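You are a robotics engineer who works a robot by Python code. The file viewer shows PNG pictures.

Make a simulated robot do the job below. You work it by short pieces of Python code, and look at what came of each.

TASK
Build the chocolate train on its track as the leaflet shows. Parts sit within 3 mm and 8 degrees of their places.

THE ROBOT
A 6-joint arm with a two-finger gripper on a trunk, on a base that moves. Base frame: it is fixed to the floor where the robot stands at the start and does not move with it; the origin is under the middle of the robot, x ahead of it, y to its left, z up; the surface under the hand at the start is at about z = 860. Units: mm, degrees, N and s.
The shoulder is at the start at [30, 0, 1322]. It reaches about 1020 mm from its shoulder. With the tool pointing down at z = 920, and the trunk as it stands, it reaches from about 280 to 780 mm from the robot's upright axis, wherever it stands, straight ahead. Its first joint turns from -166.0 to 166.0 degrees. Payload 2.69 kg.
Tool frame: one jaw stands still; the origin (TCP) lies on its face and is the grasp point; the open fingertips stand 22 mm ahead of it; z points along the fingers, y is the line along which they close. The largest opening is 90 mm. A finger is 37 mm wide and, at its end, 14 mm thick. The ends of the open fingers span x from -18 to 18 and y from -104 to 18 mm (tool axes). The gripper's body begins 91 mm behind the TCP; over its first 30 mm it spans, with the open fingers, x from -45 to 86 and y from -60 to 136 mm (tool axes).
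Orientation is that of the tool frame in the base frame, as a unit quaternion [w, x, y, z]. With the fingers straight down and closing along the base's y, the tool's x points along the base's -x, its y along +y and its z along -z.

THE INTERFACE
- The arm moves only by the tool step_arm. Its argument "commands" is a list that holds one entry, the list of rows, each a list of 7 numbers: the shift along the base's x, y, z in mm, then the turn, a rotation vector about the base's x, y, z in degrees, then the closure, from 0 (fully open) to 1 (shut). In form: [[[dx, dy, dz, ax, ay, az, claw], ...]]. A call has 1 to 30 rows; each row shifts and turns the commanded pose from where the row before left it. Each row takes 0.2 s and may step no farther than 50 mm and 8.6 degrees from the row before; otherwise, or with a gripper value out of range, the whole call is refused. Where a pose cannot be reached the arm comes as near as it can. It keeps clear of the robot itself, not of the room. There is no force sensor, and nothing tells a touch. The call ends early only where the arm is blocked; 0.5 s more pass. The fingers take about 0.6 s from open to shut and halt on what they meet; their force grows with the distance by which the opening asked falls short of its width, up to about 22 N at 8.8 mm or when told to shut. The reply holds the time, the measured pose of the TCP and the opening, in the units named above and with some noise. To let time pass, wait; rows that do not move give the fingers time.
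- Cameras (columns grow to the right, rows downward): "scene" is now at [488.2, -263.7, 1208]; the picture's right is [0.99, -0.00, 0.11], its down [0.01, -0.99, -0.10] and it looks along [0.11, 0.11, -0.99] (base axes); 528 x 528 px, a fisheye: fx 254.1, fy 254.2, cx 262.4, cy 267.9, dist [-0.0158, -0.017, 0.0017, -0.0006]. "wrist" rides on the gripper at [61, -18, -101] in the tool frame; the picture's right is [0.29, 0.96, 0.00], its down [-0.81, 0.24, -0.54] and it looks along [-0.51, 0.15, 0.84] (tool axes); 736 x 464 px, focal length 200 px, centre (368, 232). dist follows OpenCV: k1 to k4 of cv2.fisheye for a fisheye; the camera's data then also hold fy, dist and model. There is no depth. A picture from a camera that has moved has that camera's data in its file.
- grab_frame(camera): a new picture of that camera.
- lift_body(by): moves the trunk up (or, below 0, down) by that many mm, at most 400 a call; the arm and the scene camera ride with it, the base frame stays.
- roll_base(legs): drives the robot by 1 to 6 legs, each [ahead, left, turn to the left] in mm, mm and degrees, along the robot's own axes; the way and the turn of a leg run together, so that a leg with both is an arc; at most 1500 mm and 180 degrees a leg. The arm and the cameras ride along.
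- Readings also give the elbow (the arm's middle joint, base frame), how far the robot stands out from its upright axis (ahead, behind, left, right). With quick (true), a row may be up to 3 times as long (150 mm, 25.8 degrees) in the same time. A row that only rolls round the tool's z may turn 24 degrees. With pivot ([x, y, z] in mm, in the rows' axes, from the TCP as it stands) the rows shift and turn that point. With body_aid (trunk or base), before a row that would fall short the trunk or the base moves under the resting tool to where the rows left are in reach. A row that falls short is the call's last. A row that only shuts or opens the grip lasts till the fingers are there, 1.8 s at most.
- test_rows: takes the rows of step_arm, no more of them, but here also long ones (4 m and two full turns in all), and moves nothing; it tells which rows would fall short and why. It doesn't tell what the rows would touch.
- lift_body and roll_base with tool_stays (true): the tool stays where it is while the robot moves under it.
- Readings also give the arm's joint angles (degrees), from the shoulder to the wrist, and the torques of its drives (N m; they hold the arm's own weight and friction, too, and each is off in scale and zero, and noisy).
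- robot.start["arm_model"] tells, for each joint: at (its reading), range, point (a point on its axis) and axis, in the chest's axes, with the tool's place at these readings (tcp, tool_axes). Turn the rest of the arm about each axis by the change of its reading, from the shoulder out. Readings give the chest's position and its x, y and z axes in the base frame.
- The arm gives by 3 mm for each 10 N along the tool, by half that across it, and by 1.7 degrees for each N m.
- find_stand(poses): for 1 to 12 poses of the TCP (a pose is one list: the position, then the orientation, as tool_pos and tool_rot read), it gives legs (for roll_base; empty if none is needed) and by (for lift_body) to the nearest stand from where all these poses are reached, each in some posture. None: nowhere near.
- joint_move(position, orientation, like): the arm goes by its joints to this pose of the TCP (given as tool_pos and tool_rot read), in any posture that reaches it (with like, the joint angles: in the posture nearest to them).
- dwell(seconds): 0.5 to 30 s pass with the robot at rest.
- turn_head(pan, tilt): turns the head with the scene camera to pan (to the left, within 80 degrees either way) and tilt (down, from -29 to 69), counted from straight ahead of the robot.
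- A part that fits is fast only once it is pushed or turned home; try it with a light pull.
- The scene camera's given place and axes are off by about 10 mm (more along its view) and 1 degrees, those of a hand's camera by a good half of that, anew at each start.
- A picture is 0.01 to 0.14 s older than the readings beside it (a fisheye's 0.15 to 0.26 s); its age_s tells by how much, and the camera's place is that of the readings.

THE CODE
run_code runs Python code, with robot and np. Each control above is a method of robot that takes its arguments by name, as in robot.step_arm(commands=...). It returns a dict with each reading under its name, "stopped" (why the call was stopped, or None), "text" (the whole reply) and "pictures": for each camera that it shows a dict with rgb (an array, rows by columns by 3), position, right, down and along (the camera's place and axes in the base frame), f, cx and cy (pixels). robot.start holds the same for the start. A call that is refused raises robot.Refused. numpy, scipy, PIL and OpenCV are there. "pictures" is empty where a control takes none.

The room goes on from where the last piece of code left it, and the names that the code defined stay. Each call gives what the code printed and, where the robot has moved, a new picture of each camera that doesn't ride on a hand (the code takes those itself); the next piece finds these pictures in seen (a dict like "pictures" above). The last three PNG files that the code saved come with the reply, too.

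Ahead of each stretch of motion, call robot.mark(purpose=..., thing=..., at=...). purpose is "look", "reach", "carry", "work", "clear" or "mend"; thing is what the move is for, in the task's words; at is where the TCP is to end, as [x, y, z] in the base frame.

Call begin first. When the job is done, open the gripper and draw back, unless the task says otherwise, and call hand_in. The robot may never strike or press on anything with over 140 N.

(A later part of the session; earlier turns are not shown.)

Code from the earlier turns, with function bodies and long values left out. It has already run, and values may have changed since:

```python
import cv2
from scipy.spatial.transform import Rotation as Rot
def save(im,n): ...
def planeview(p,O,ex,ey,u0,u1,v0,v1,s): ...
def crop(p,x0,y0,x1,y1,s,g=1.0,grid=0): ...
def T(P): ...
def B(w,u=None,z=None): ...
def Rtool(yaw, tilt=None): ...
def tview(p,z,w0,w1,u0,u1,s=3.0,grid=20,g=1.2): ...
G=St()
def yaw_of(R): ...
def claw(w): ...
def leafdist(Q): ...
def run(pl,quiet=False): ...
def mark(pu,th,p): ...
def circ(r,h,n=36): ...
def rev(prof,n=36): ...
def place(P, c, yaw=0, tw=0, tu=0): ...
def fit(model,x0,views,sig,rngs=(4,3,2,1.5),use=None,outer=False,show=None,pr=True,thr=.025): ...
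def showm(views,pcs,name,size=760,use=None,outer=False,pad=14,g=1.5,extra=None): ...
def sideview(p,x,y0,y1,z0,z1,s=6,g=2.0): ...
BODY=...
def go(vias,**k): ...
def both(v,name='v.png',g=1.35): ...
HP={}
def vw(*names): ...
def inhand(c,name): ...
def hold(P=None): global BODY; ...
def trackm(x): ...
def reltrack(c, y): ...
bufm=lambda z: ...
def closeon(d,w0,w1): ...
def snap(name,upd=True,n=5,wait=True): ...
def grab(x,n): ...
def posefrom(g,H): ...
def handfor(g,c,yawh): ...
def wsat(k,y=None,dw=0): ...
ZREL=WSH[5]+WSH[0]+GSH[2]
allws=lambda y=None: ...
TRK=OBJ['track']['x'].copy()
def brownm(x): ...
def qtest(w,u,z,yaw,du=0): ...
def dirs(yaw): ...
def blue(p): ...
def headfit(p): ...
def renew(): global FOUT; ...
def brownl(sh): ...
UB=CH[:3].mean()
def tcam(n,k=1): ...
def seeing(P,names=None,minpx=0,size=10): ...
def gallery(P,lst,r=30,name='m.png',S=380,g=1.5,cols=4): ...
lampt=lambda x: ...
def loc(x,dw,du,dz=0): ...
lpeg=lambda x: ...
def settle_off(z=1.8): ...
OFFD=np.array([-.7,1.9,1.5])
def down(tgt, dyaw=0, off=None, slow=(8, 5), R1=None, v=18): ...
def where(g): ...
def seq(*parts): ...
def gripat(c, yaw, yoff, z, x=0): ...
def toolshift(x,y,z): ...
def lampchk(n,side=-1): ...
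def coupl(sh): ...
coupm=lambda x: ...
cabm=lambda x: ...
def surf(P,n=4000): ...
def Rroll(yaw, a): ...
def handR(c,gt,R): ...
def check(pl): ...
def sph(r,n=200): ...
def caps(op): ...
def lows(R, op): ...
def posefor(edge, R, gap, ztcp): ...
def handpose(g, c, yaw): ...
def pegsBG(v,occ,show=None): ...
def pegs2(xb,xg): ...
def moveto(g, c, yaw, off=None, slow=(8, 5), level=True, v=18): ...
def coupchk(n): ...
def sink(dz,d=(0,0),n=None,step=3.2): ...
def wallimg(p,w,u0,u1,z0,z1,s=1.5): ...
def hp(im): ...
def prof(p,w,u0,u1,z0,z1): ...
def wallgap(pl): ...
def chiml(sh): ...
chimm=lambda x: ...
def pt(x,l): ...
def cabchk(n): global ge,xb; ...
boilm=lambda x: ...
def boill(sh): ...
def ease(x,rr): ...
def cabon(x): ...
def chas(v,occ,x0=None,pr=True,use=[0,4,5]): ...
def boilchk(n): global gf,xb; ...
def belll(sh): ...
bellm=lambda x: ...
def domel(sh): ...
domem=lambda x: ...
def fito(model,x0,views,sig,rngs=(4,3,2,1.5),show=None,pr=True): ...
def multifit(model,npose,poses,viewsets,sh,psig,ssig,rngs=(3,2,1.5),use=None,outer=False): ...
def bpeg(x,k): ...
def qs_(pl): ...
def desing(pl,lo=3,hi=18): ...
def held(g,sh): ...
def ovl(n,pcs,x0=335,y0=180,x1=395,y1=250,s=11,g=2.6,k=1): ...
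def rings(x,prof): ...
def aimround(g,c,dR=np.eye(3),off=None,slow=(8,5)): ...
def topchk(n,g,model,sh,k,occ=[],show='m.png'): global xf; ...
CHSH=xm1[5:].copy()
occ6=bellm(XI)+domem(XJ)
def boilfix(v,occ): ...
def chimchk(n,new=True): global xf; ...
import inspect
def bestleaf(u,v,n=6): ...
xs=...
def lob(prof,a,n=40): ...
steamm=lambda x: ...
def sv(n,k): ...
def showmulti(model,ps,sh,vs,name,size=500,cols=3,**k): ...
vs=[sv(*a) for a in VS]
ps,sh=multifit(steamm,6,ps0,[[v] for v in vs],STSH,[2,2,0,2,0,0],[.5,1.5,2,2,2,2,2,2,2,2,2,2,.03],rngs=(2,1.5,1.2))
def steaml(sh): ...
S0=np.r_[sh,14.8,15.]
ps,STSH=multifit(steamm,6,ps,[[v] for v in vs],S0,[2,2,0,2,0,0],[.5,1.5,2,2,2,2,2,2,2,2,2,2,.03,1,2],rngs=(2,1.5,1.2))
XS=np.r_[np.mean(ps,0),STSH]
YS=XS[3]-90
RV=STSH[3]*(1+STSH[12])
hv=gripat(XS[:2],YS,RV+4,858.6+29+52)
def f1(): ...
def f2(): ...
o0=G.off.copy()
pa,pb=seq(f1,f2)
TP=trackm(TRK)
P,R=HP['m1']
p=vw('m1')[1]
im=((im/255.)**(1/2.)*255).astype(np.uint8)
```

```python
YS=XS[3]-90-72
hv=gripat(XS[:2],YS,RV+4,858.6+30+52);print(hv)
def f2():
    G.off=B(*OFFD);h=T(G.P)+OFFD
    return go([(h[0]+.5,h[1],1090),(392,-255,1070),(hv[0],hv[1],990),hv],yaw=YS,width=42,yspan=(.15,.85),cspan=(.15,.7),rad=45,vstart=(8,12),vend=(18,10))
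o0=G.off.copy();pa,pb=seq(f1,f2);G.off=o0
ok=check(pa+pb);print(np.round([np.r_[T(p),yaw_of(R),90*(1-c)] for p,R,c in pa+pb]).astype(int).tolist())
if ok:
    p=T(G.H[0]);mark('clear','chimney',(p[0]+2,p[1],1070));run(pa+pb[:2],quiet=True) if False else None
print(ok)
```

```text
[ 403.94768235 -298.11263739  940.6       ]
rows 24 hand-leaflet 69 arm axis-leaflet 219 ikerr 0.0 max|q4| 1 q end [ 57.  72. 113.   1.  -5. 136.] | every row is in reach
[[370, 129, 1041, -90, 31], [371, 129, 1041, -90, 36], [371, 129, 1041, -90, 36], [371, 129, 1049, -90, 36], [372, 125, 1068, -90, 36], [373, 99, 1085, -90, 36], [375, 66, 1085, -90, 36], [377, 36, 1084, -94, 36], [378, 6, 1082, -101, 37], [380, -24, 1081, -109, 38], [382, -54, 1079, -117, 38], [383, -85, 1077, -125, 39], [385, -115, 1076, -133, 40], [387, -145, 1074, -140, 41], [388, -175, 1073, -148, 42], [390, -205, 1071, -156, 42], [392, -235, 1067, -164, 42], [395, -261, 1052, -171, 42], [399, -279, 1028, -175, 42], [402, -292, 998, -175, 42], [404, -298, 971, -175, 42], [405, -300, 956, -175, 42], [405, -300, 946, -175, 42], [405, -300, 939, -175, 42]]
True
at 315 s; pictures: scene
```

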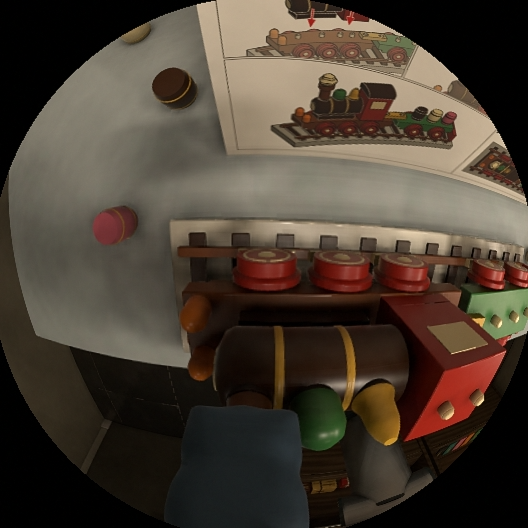

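```python
p=T(G.H[0]);mark('clear','chimney',(p[0]+1.5,p[1],p[2]));run(pa,quiet=True)
mark('reach','steam puff',hv);run(pb)
v=snap('s1');XS1=fit(steamm,XS,v,[3,3,1,3,0,0]+[0]*15,rngs=(4,3,2,1.5),show='m.png')
for k in (0,1): fit(steamm,XS1,[v[k]],[3,3,0,3,0,0]+[0]*15,rngs=(2,1.5))
both(v)
```

```text
t 321.5 cmd [ 404.6 -300.   939.1] meas-cmd [-2.2  0.6 -0.6] rot [ 0.47 -0.02 -0.11] grip 41.7 q [57.2, 72.0, 0.0, 114.1, -4.1, -6.0, 140.7] tq [-1.99, -26.93, 2.02, 1.47, 0.36, 0.09, -0.5] chest [40.0, -81.8, 1467.2]
s1 hand [ 403.8 -299.   938.4] off [-0.8  1.  -0.7] yaw -175.20 tilt [ 0.74 -0.36] spread 1.8 head [-0.45 -0.79] 48
[402.2, -277.4, 857.0, -14.2, 0.0, 0.0, 7.8, 11.6, 9.8, 15.8, 20.7, 10.7, 27.7, 10.5, 31.8, 5.2, 36.5, 36.0, 0.1, 15.1, 18.6] n [143, 144] med [0.2, 0.08]
[402.1, -277.3, 857.0, -14.4, 0.0, 0.0, 7.8, 11.6, 9.8, 15.8, 20.7, 10.7, 27.7, 10.5, 31.8, 5.2, 36.5, 36.0, 0.1, 15.1, 18.6] n [143] med [0.2]
[402.2, -277.4, 857.0, -13.9, 0.0, 0.0, 7.8, 11.6, 9.8, 15.8, 20.7, 10.7, 27.7, 10.5, 31.8, 5.2, 36.5, 36.0, 0.1, 15.1, 18.6] n [144] med [0.06]
at 322 s; pictures: scene, m.png, v.png
```

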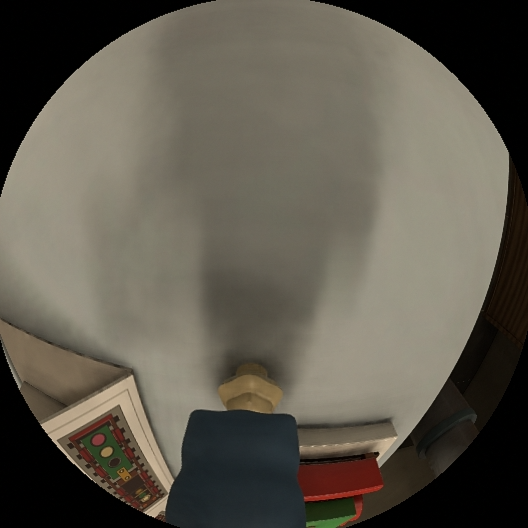

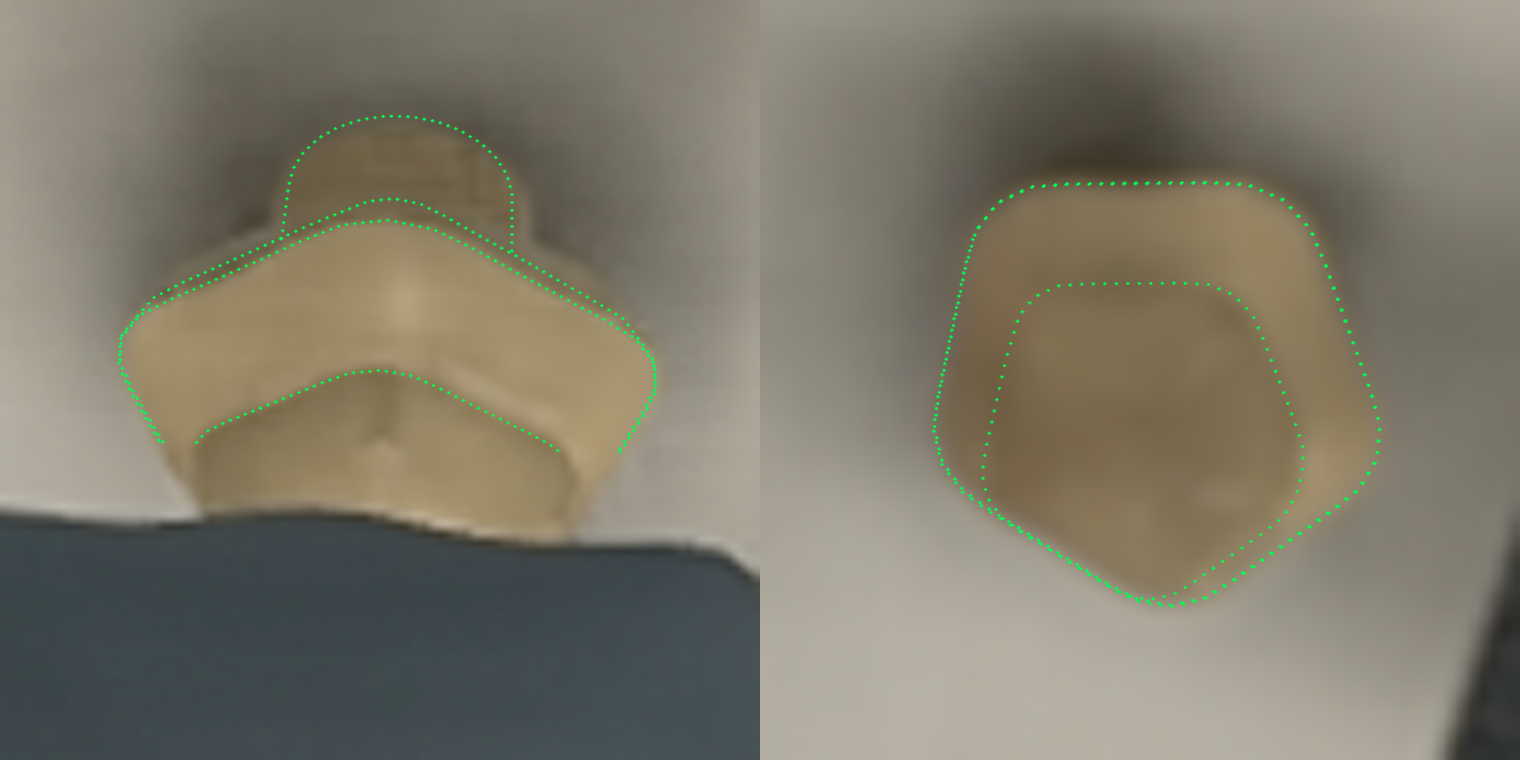

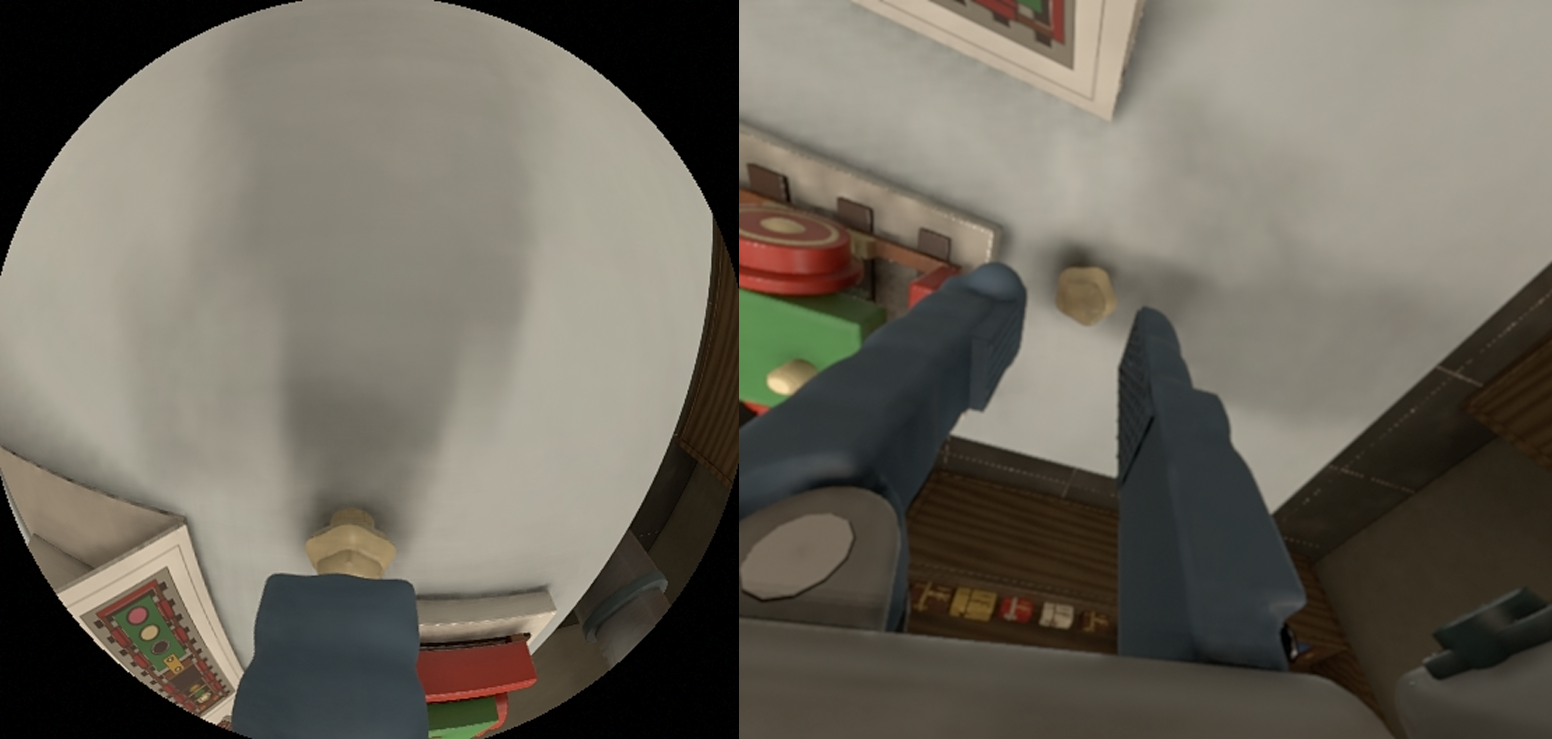

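```python
YS=XS1[3]-162
tg=gripat(XS1[:2],YS,RV+3.2,XS1[2]+20.7+9.6);print(tg)
Rw=Rtool(YS);Rc=Rw@G.H[1].T@G.R
pl=down(tg,dyaw=(yaw_of(Rc)-yaw_of(G.R)+180)%360-180,R1=Rc);print(np.round([np.r_[T(p),yaw_of(R),90*(1-c)] for p,R,c in pl],1).tolist())
if check(pl):
    mark('reach','steam puff',tg);run(pl)
    v=snap('s2');XS2=fit(steamm,XS1,v,[3,3,0,3,0,0]+[0]*15,rngs=(3,2,1.5),show='m.png');print(inhand(XS2,'s2').round(2))
```

```text
[ 403.50808125 -297.55075588  887.32785553]
[[404.6, -299.6, 933.8, -175.2, 42.0], [404.4, -298.8, 921.6, -175.7, 42.0], [404.3, -298.5, 906.1, -176.0, 42.0], [404.3, -298.5, 896.9, -176.0, 42.0], [404.3, -298.5, 892.1, -176.0, 42.0], [404.3, -298.5, 888.0, -176.0, 42.0]]
rows 6 hand-leaflet 42 arm axis-leaflet 191 ikerr 0.0 max|q4| 7 q end [ 56.  80. 108.   7.  -7. 132.] | every row is in reach
t 323.6 cmd [ 404.3 -298.5  888. ] meas-cmd [-1.2  1.6  1.5] rot [ 0.22 -0.13 -0.41] grip 41.7 q [56.4, 79.1, 0.0, 108.6, 3.5, -8.1, 135.2] tq [-1.76, -27.02, 2.31, 1.67, 0.24, 0.06, -0.46] chest [40.1, -81.9, 1467.2]
s2 hand [ 404.1 -296.5  889.9] off [-0.2  2.   1.8] yaw -176.42 tilt [-0.34 -0.18] spread 1.0 head [-0.43 -0.78] 47
[401.5, -277.5, 857.0, -12.5, 0.0, 0.0, 7.8, 11.6, 9.8, 15.8, 20.7, 10.7, 27.7, 10.5, 31.8, 5.2, 36.5, 36.0, 0.1, 15.1, 18.6] n [0, 142] med [None, 0.12]
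[ -1.51 -19.34  32.73]
at 324 s; pictures: scene, m.png
```

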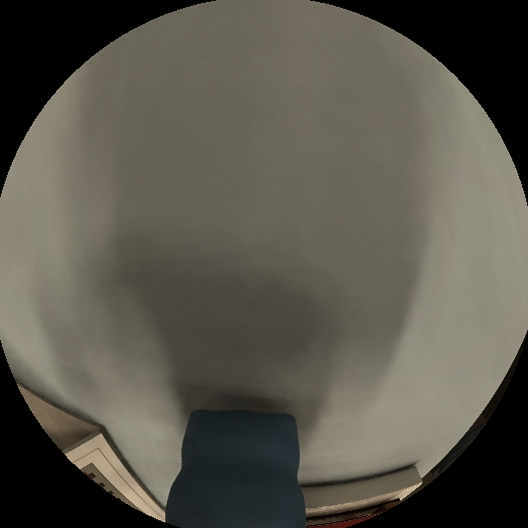

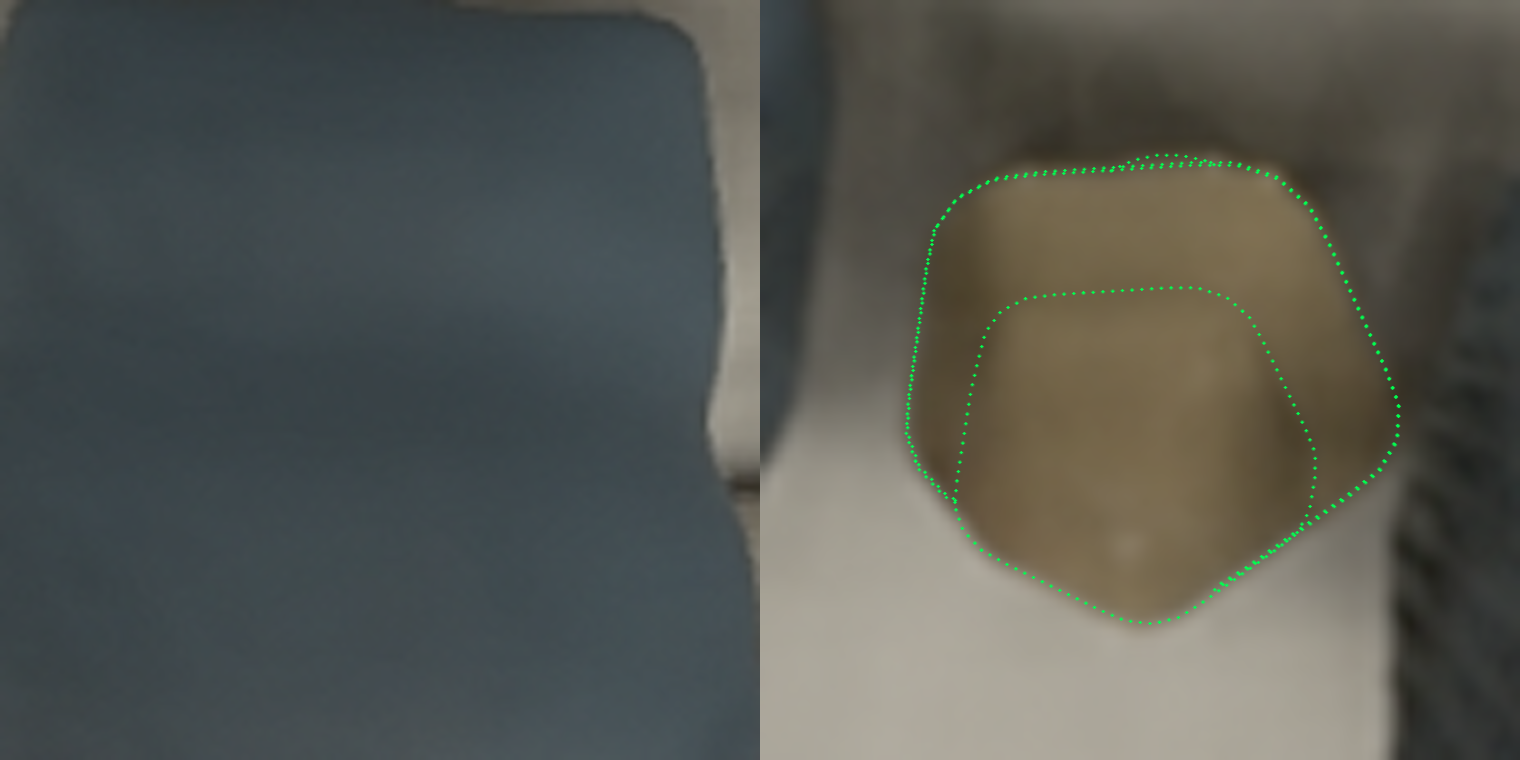

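```python
xz=fit(steamm,XS2,v,[3,3,3,3,0,0]+[0]*15,rngs=(2,1.5));gi=inhand(xz,'s2');print(gi.round(2))
d=toolshift(-.8,-(19.34-RV)+.2,2.2);print(T(d))
mark('reach','steam puff',T(G.H[0]+d));closeon(d,38,26.5)
v=snap('s3');XS3=fit(steamm,XS2,v,[3,3,0,3,0,0]+[0]*15,rngs=(3,2,1.5));print(inhand(XS3,'s3').round(2))
x=fit(steamm,XS3,v,[3,3,3,3,3,3]+[0]*15,rngs=(2,1.5),show='m.png',);print(inhand(x,'s3').round(2));both(v)
```

```text
[402.0, -277.5, 857.9, -11.9, 0.0, 0.0, 7.8, 11.6, 9.8, 15.8, 20.7, 10.7, 27.7, 10.5, 31.8, 5.2, 36.5, 36.0, 0.1, 15.1, 18.6] n [0, 138] med [None, 0.13]
[ -1.01 -19.37  31.84]
[-0.92332371  2.04515799 -2.2149402 ]
t 324.8 cmd [ 403.4 -296.5  885.8] meas-cmd [-1.7  0.6  1. ] rot [ 0.31  0.01 -0.41] grip 29.9 q [56.2, 79.3, 0.0, 108.5, 3.6, -8.1, 135.2] tq [-0.86, -26.29, 2.31, 1.1, 0.2, 0.15, -0.39] chest [40.1, -81.5, 1467.2]
s3 hand [ 403.1 -295.1  887.8] off [-0.3  1.3  2. ] yaw -176.46 tilt [-0.13  0.07] spread 1.4 head [-0.43 -0.78] 48
[401.7, -280.1, 857.0, -12.3, 0.0, 0.0, 7.8, 11.6, 9.8, 15.8, 20.7, 10.7, 27.7, 10.5, 31.8, 5.2, 36.5, 36.0, 0.1, 15.1, 18.6] n [0, 121] med [None, 0.13]
[ -0.43 -15.13  30.79]
[401.7, -280.8, 858.1, -11.6, -1.7, 1.4, 7.8, 11.6, 9.8, 15.8, 20.7, 10.7, 27.7, 10.5, 31.8, 5.2, 36.5, 36.0, 0.1, 15.1, 18.6] n [0, 131] med [None, 0.08]
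[ -0.54 -14.49  29.7 ]
at 325 s; pictures: scene, m.png, v.png
```

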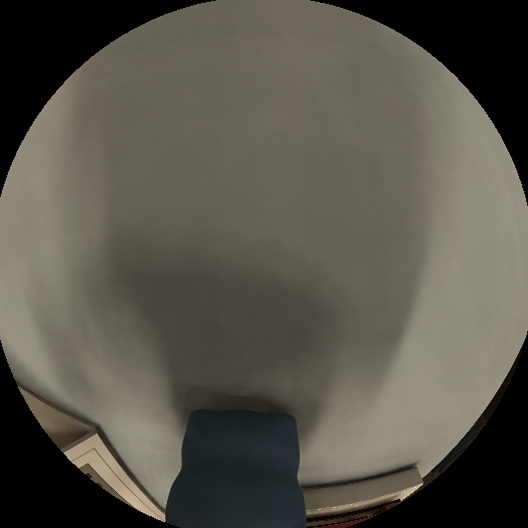

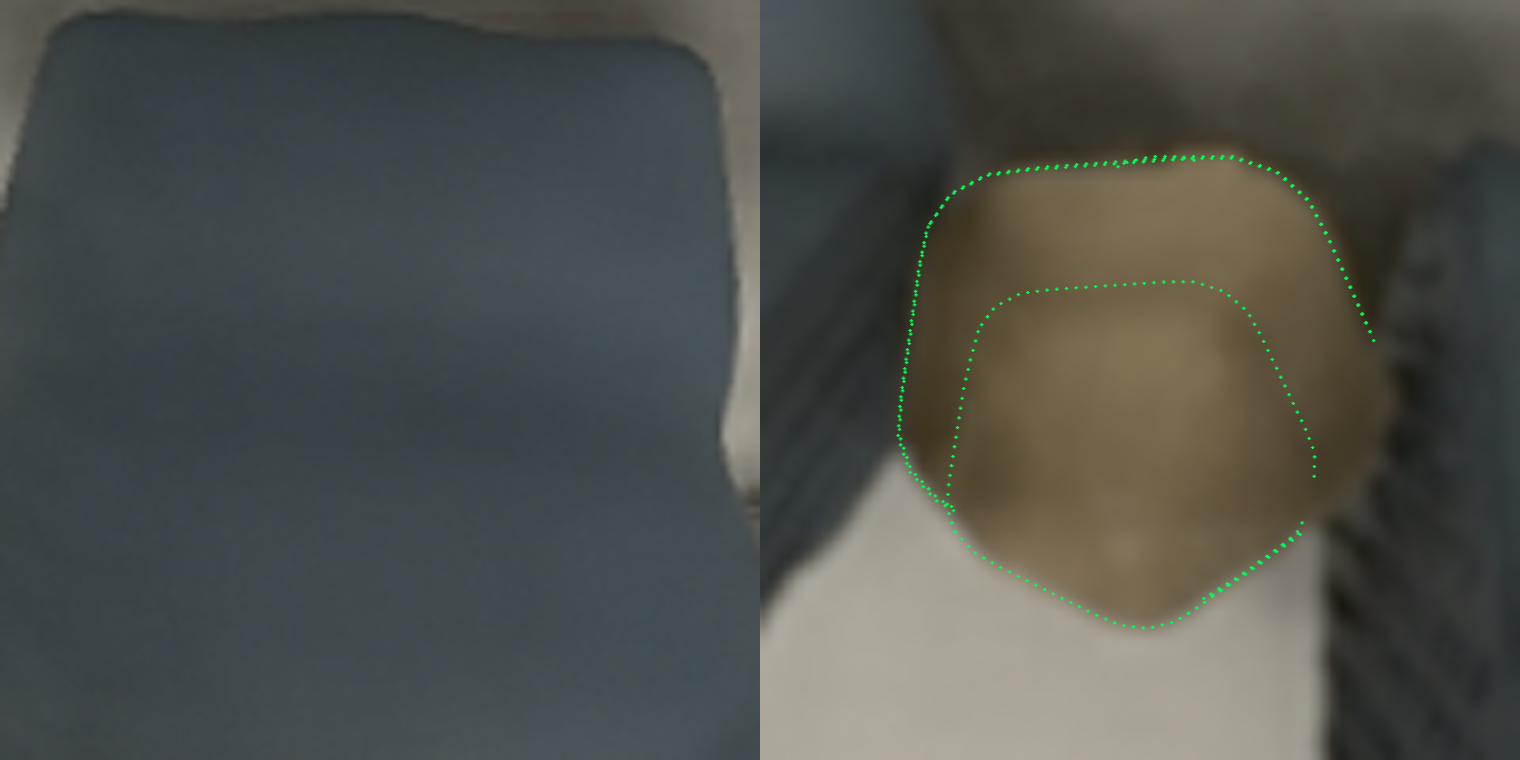

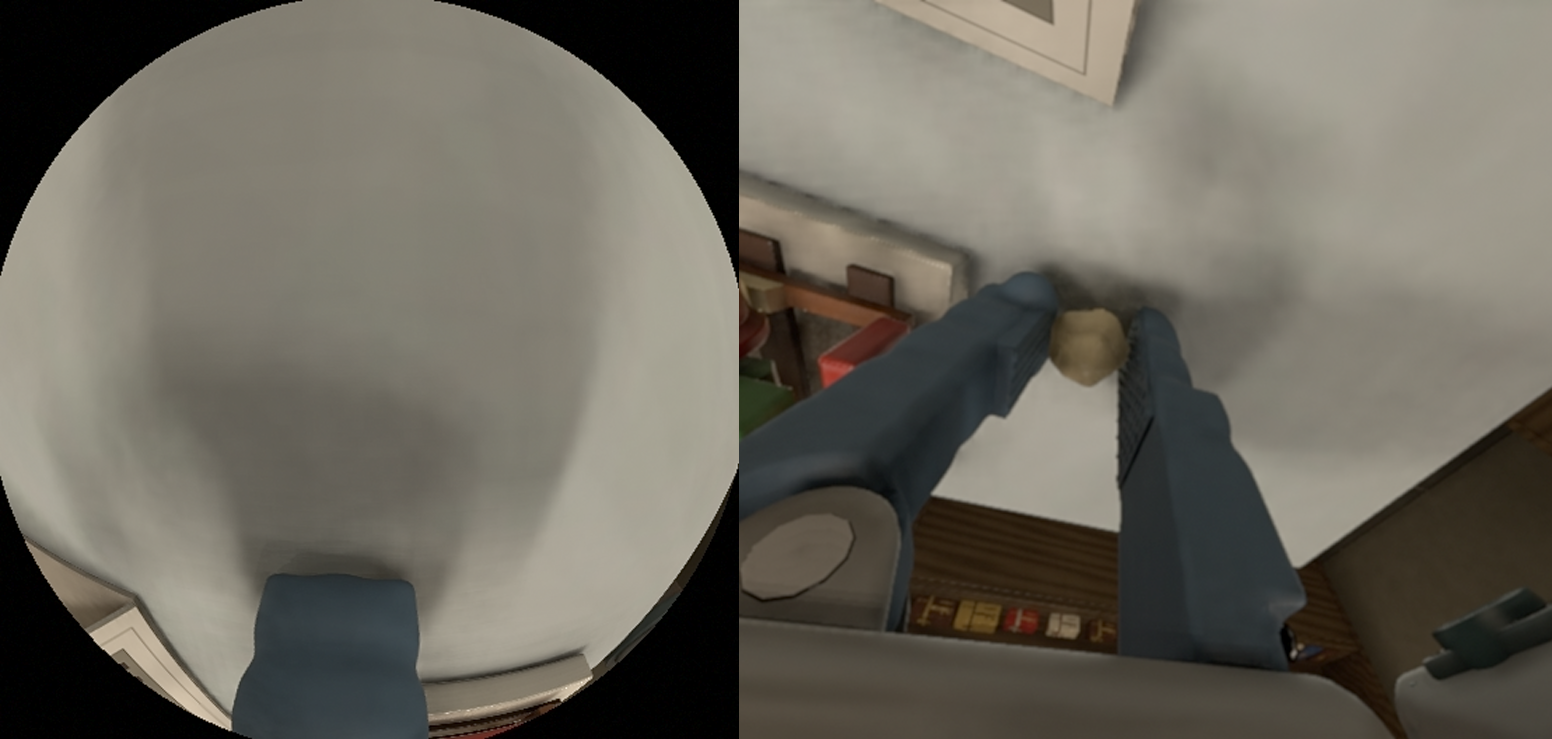

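```python
XS3=fit(steamm,np.r_[XS3[:2],858.2,XS3[3:]],v,[3,3,0,3,0,0]+[0]*15,rngs=(2,1.5));gs=grab(XS3,'s3');print(gs[0].round(2))
vm=vw('m7');XM=fit(lambda y:chimm(y)+occ6,np.r_[355.4,130.2,996,0,0,CHSH],vm,[2,2,0,0,0]+[0]*6,rngs=(3,2,1.5),use=range(3))
YP=35.6+72
hs,Rs=handpose(gs,(XM[0],XM[1],XM[2]+41.7+30),YP);print(hs,yaw_of(Rs))
P,R=HP['s3'];hold((np.vstack(steamm(XS3))[::7]-P)@R)
G.off=B(*OFFD);h=T(G.P)+OFFD
pl=go([(h[0],h[1]-1,1000),(385,-200,1105),(hs[0],hs[1]-40,1112),hs],yaw=yaw_of(Rs),yspan=(.12,.92),rad=60,vstart=(10,14),vend=(12,8))
ok=check(pl);print(np.round([np.r_[T(p),yaw_of(R),90*(1-c)] for p,R,c in pl]).astype(int).tolist())
```

```text
[402.3, -280.1, 858.2, -11.7, 0.0, 0.0, 7.8, 11.6, 9.8, 15.8, 20.7, 10.7, 27.7, 10.5, 31.8, 5.2, 36.5, 36.0, 0.1, 15.1, 18.6] n [0, 122] med [None, 0.11]
[  0.13 -15.11  29.62]
[355.6, 131.3, 996.0, 0.0, 0.0, 9.9, 22.0, 14.4, 32.7, 41.7, 9.9] n [24, 105] med [0.39, 0.25]
[ 368.25875461  139.37491805 1097.34831043] -57.15198319447196
rows 24 hand-leaflet 46 arm axis-leaflet 195 ikerr 0.0 max|q4| 9 q end [-16.  48. 136.  -2.  -4.  93.] | every row is in reach
[[403, -297, 894, -176, 27], [403, -297, 915, -176, 27], [403, -297, 947, -176, 27], [403, -293, 975, -175, 27], [401, -285, 1001, -171, 27], [399, -272, 1024, -165, 27], [396, -255, 1045, -156, 27], [392, -237, 1065, -148, 27], [389, -216, 1082, -140, 27], [386, -192, 1095, -132, 27], [384, -167, 1102, -124, 27], [382, -140, 1105, -116, 27], [381, -113, 1106, -108, 27], [379, -86, 1106, -100, 27], [378, -58, 1107, -92, 27], [376, -31, 1107, -84, 27], [375, -4, 1108, -76, 27], [373, 23, 1109, -67, 27], [372, 50, 1109, -61, 27], [370, 77, 1108, -58, 27], [369, 104, 1105, -57, 27], [369, 123, 1101, -57, 27], [369, 131, 1098, -57, 27], [369, 137, 1096, -57, 27]]
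at 325 s; pictures: scene
```

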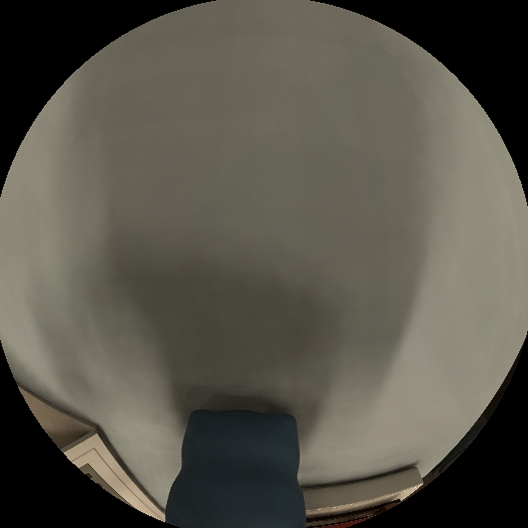

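```python
mark('carry','steam puff',hs);run(pl)
def steamchk(n,new=True,fitc=True):
    global XM2,xs
    v=snap(n) if new else vw(n)
    xs=fit(steamm,np.r_[posefrom(gs,G.H),STSH],v,[2,2,0,3,0,0]+[0]*15,rngs=(3,2,1.5),pr=False);print('in hand',inhand(xs,n).round(2),'pose',xs[:6].round(1))
    oc=steamm(xs)
    xf,y=boilfix(v,chimm(XM)+occ6+oc)
    XM2=fit(lambda y:chimm(y)+occ6+oc,np.r_[bpeg(xf,1),0,0,CHSH],v,[2,2,1,0,0]+[0]*6,rngs=(3,2,1.5),use=range(3),pr=False)
    print('peg',bpeg(xf,1).round(2),'chimney',XM2[:3].round(2),'err',(xs[:3]-XM2[:3]-[0,0,41.7]).round(2),'vs track',(reltrack(xs,y)-[0,UB+25.88+.97+29.7,ZREL+63.3+41.7]).round(2),'grip',G.r['grip_width'])
    showm(v,chimm(XM2)+oc+occ6,'m.png',use=range(7),pad=20);return v
v=steamchk('s4')
```

```text
t 330.6 cmd [ 369.   137.5 1095.8] meas-cmd [-1.1  2.3  0.7] rot [ 0.    0.36 -0.04] grip 29.9 q [-15.6, 47.3, 0.0, 137.1, -2.8, -4.4, 94.3] tq [-2.38, -22.15, 2.42, 1.2, 0.22, 0.08, -0.46] chest [41.6, -77.8, 1467.3]
s4 hand [ 367.9  140.2 1097. ] off [-1.1  2.7  1.2] yaw -57.27 tilt [0.21 0.32] spread 0.6 head [ 0.13 -0.39] 43
in hand [ -0.15 -15.41  29.62] pose [ 354.8  131.9 1067.4  106.2    0.2    0.5]
track seen at [ 0.9   1.1   0.78 -0.01]
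peg [355.72 131.81 996.61] chimney [355.65 130.77 995.23] err [-0.83  1.1  30.51] vs track [-0.64  2.78 29.68] grip 29.9
at 331 s; pictures: scene, m.png
```

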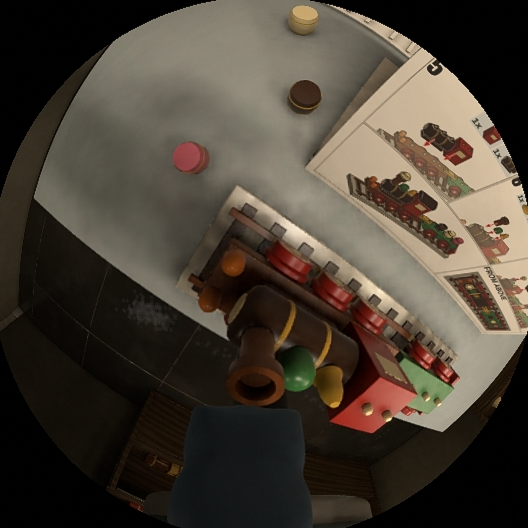

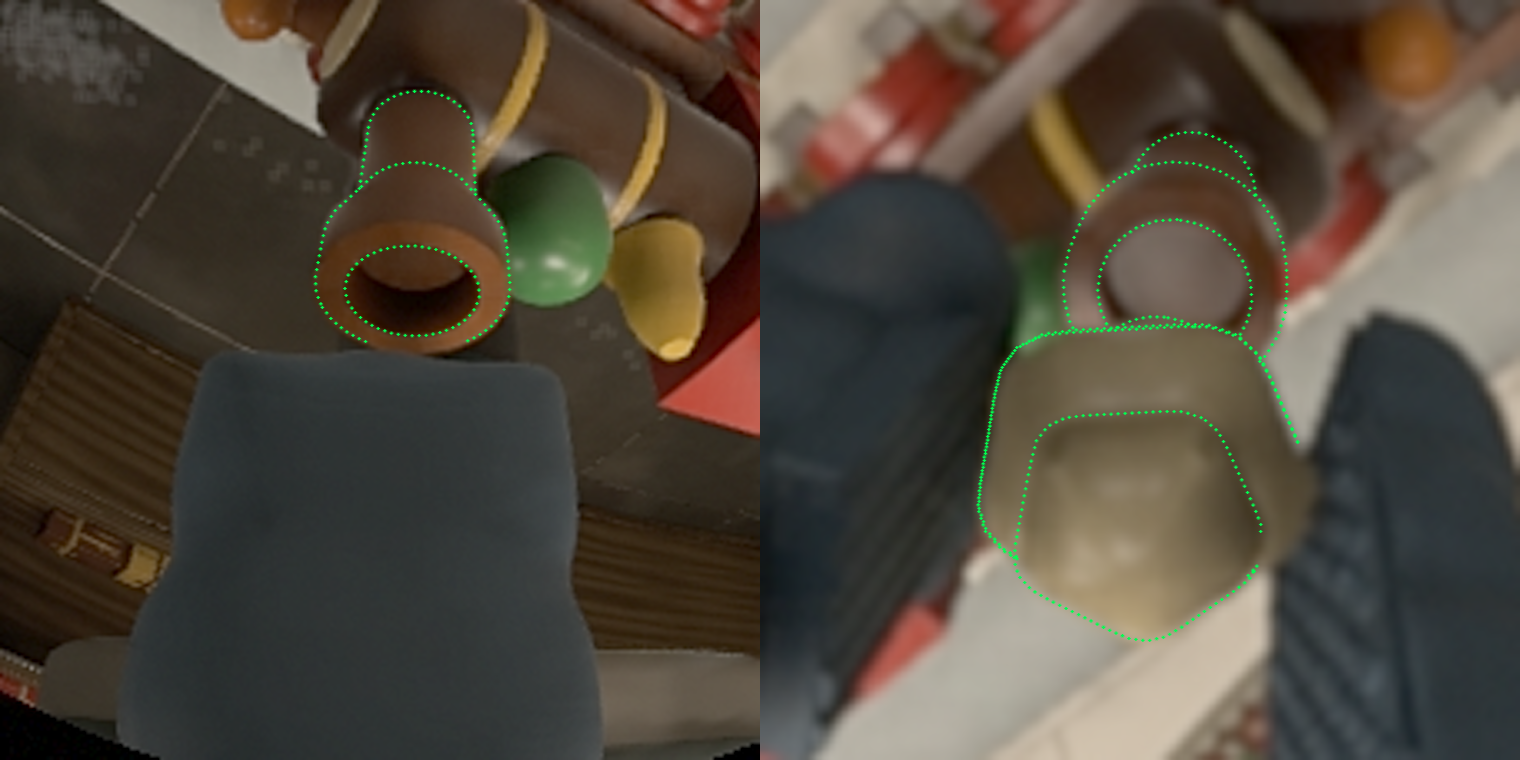

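```python
ims=[]
for dp in (9,10,11):
    ims.append(ovl('s4',[place(circ(9.9,41.7-dp,60),XM2[:3])],x0=222,y0=348,x1=292,y1=412,s=7,g=2.2,k=0))
save(np.hstack(ims),'a.png')
gs=grab(xs,'s4');SOCK=XM2[:3]+[0,0,41.7]
tg=SOCK+[.4,-.2,3.5]
dR=Rot.from_rotvec([0,0,np.radians(1.3)]).as_matrix()
pl=aimround(gs,tg,dR,off=(-.8,2.3,1.4));print(np.round([np.r_[T(p),yaw_of(R)] for p,R,c in pl],1).tolist())
if check(pl):
    mark('carry','steam puff',T(pl[-1][0]+G.off));run(pl);v=steamchk('s5')
```

```text
[[369.1, 137.4, 1091.6, -56.8], [369.3, 137.2, 1082.5, -55.9], [369.5, 137.1, 1076.2, -55.9], [369.6, 137.0, 1072.1, -55.9], [369.7, 136.9, 1068.6, -55.9]]
rows 5 hand-leaflet 101 arm axis-leaflet 312 ikerr 0.0 max|q4| 2 q end [-15.  53. 135.  -1.  -7.  91.] | every row is in reach
t 333.1 cmd [ 369.7  136.9 1068.6] meas-cmd [0.  1.4 0.5] rot [-0.    0.36 -0.36] grip 29.9 q [-15.3, 52.0, 0.0, 135.2, -1.7, -7.0, 91.9] tq [-1.8, -22.92, 2.12, 1.53, 0.38, 0.25, -0.45] chest [41.6, -78.0, 1467.3]
s5 hand [ 370.3  138.3 1069.6] off [0.6 1.4 1. ] yaw -56.27 tilt [0.08 0.47] spread 0.7 head [ 0.12 -0.4 ] 46
in hand [  0.28 -15.45  29.62] pose [ 357.   130.  1040.1  106.8    0.1    0.6]
track seen at [0.63 0.74 0.98 0.01]
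peg [355.39 131.54 996.81] chimney [354.82 130.57 994.52] err [ 2.2  -0.54  3.87] vs track [1.82 1.32 2.13] grip 29.9
at 334 s; pictures: scene, a.png, m.png
```

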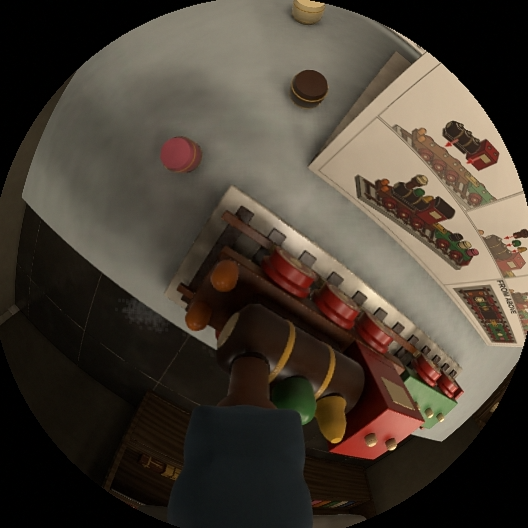

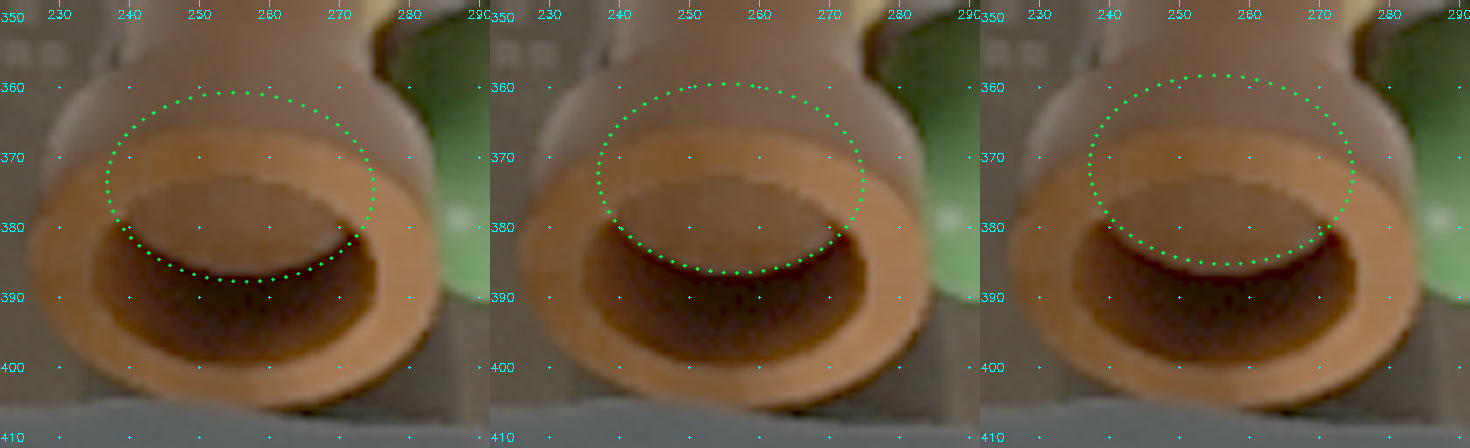

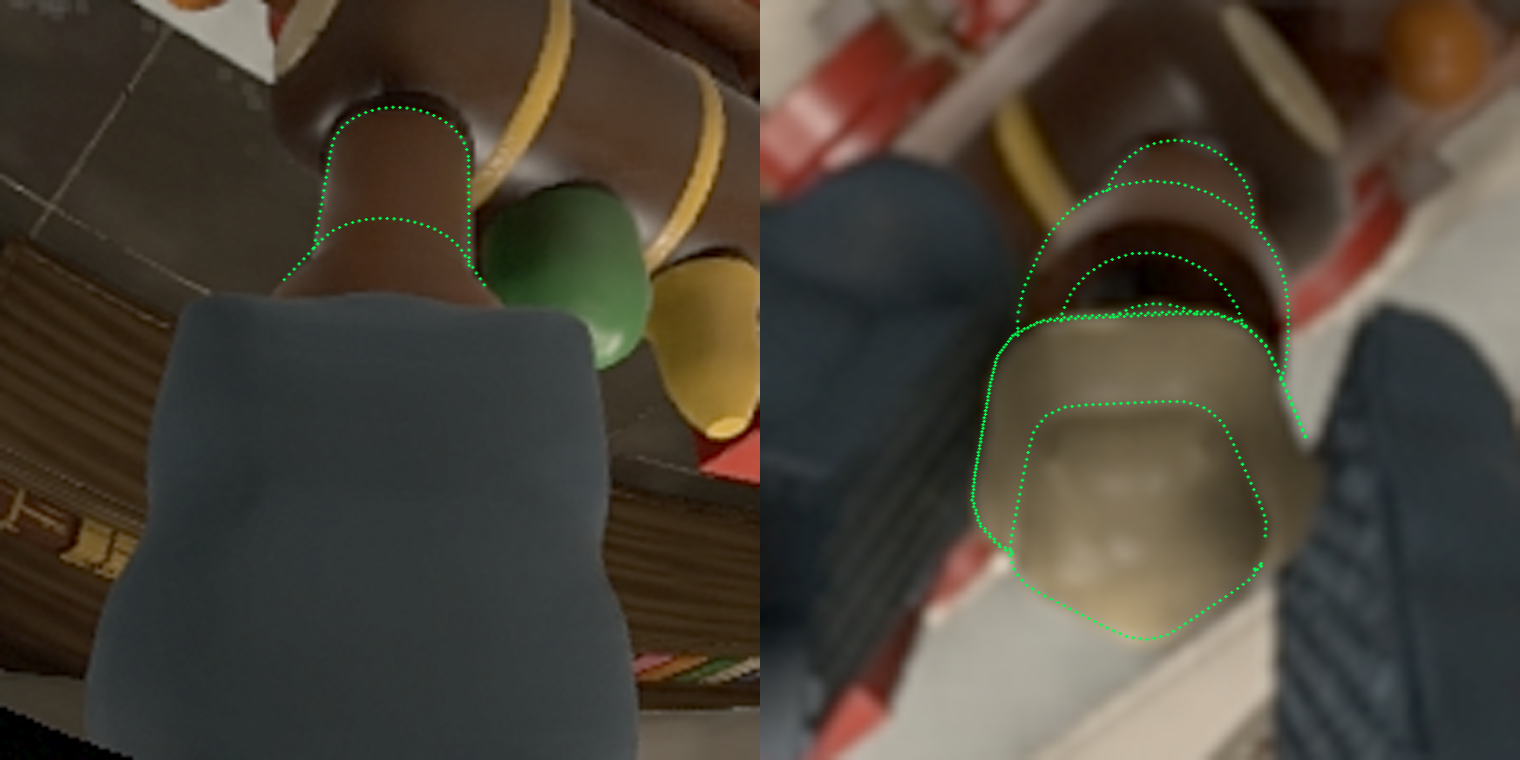

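```python
ims=[crop(vw(n)[1],315,180,385,250,7,2.0,grid=10) for n in('s3','s4','s5')];save(np.hstack(ims),'a.png')
for n in ('s2','s3','s4','s5'):
    x0=np.r_[posefrom(gs,HP[n]),STSH] if n!='s2' else xz
    x=fit(steamm,x0,[vw(n)[1]],[3,3,3,3,4,4]+[0]*15,rngs=(2,1.5,1.2),pr=False,use=[1,2,3]);print(n,x[:6].round(1),inhand(x,n).round(2),inhand(pt(x,[0,0,20.7]),n).round(2))
```

```text
s2 [ 401.5 -277.7  857.8  -12.2   -0.9    1. ] [ -1.51 -19.11  31.92] [ -1.05 -19.28  11.22]
s3 [ 401.6 -280.8  858.2  -11.5   -1.8    1.6] [ -0.58 -14.44  29.64] [ -0.01 -15.01   8.96]
s4 [ 354.9  130.7 1066.8  105.9   -2.1    0.8] [ -1.21 -15.94  30.22] [ -0.62 -15.36   9.54]
s5 [ 357.1  129.6 1040.7  106.9   -1.6    0.5] [ -0.14 -15.67  29.04] [  0.36 -15.34   8.35]
at 334 s; pictures: a.png
```

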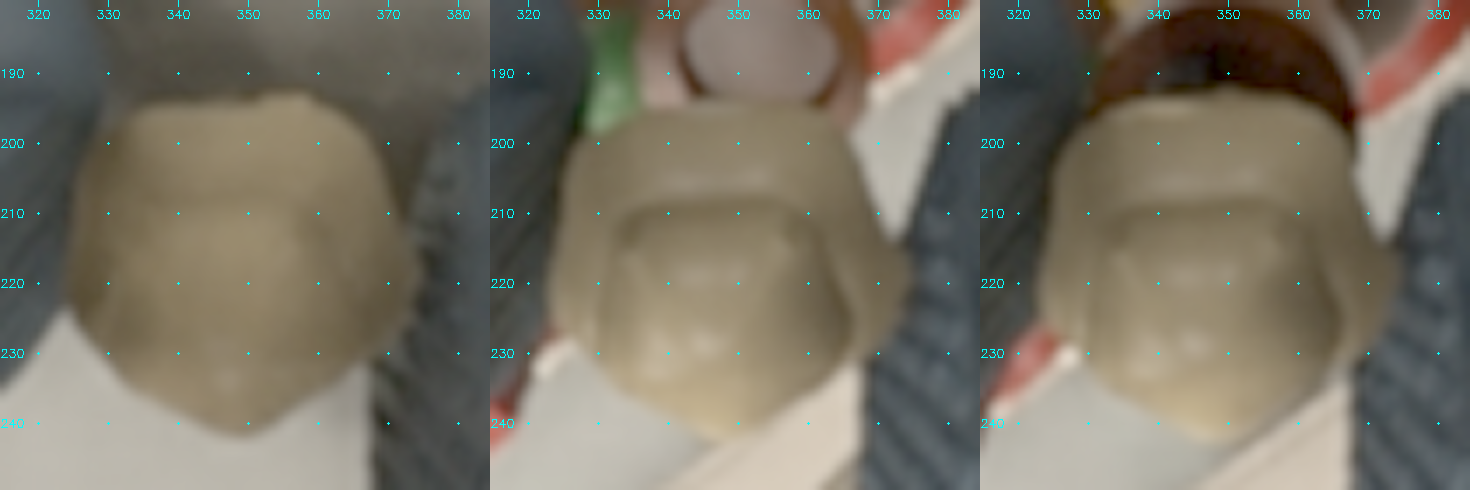

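```python
gs=(np.array([-.3,-15.35,29.6]),gs[1])
p=T(G.H[0]);mark('carry','steam puff',p+[-1.8,.8,-1.5]);sink(1.5,(-1.8,.8),n=1)
v=steamchk('s6');print(where(gs).round(2),(where(gs)-XM2[:3]-[0,0,41.7]).round(2),inhand(XM2[:3]+[0,0,41.7],'s6').round(2))
```

```text
t 334.1 cmd [ 367.9  137.7 1067.1] meas-cmd [0.4 0.5 0.4] rot [-0.    0.36 -0.36] grip 29.9 q [-15.5, 52.2, 0.0, 135.3, -1.4, -7.4, 91.8] tq [-1.75, -23.5, 2.4, 1.88, 0.16, 0.12, -0.39] chest [41.7, -77.9, 1467.3]
s6 hand [ 367.8  138.4 1068.3] off [-0.1  0.7  1.2] yaw -56.29 tilt [0.06 0.46] spread 0.7 head [ 0.11 -0.42] 46
in hand [  0.39 -15.43  29.6 ] pose [ 354.5  130.2 1038.8  106.6    0.1    0.6]
track seen at [ 0.52  0.44  0.91 -0.04]
peg [355.17 131.41 996.74] chimney [356.85 131.38 997.67] err [-2.35 -1.16 -0.55] vs track [-0.55  1.8   0.93] grip 29.9
[ 354.95  129.69 1038.82] [-1.9  -1.69 -0.55] [  0.06 -12.84  29.04]
at 335 s; pictures: scene, m.png
```

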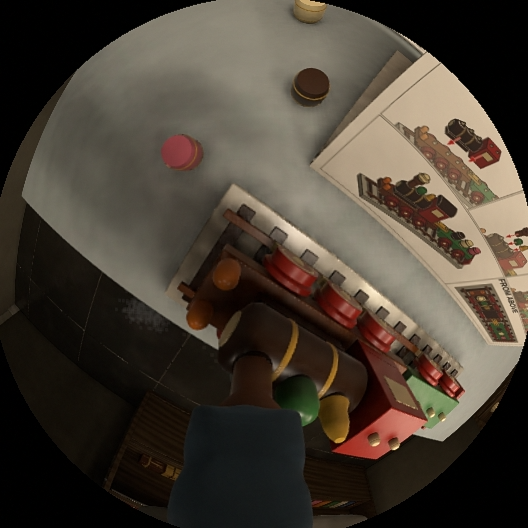

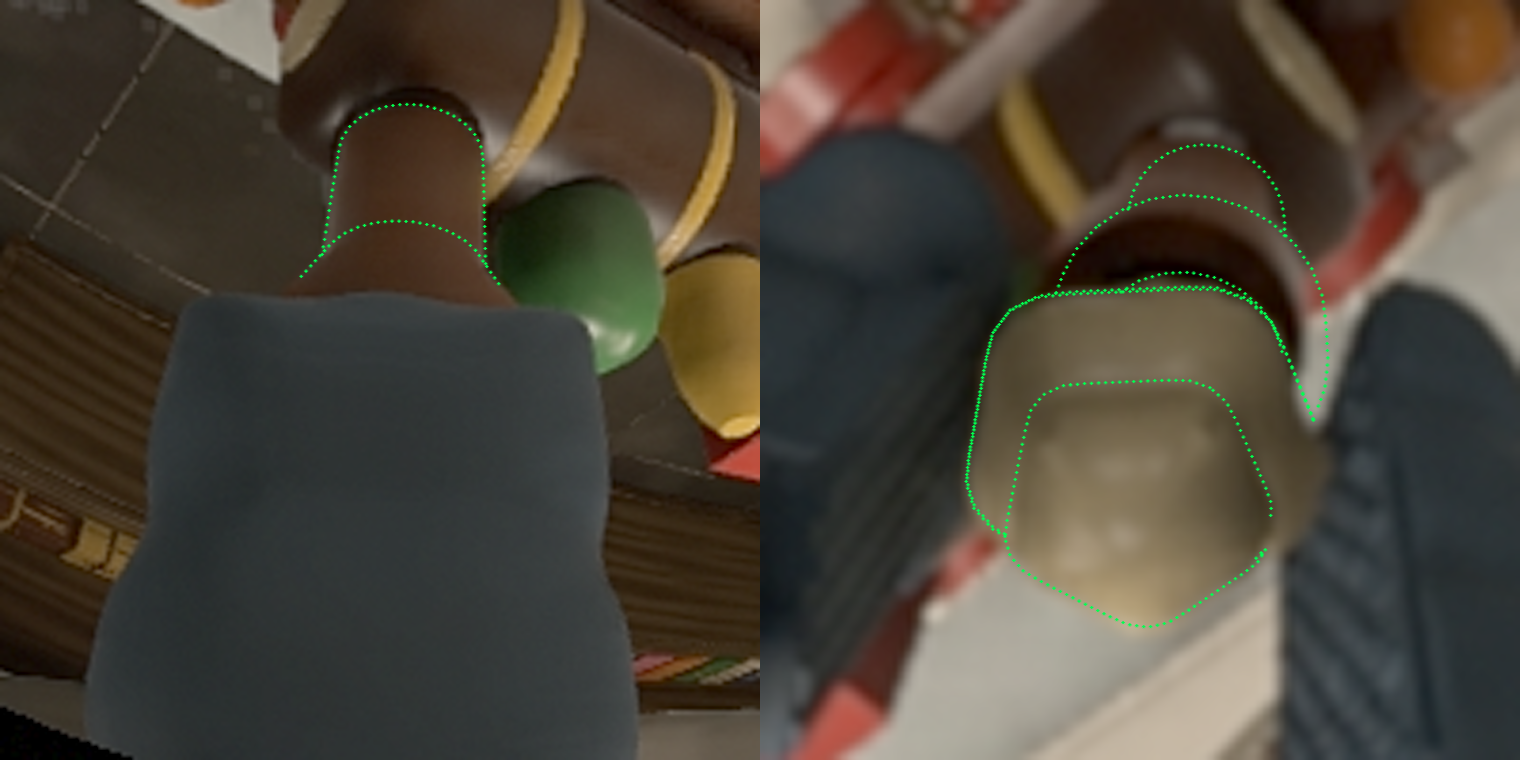

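```python
def chfit(n,c0,z=True):
    v=vw(n);oc=steamm(np.r_[posefrom(gs,HP[n]),STSH])
    x=fit(lambda y:chimm(y)+occ6+oc,np.r_[c0,0,0,CHSH],v,[2,2,0,0,0]+[0]*6,rngs=(1.5,1.2),use=range(2),pr=False)
    print(n,'chimney',x[:3].round(2),'socket in hand',inhand(x[:3]+[0,0,41.7],n).round(2),'err',(posefrom(gs,HP[n])[:3]-x[:3]-[0,0,41.7]).round(2));showm(v,chimm(x)+oc+occ6,'m.png',use=range(7),pad=20);return x
_=chfit('s5',(355.38,130.41,995.4));x=chfit('s6',(355.27,130.1,995.36))
```

```text
s5 chimney [355.23 130.67 995.4 ] socket in hand [  1.78 -16.57  32.63] err [ 2.19 -1.06  3.01]
s6 chimney [355.24 130.33 995.36] socket in hand [  0.06 -14.75  31.36] err [-0.29 -0.63  1.76]
at 335 s; pictures: m.png
```

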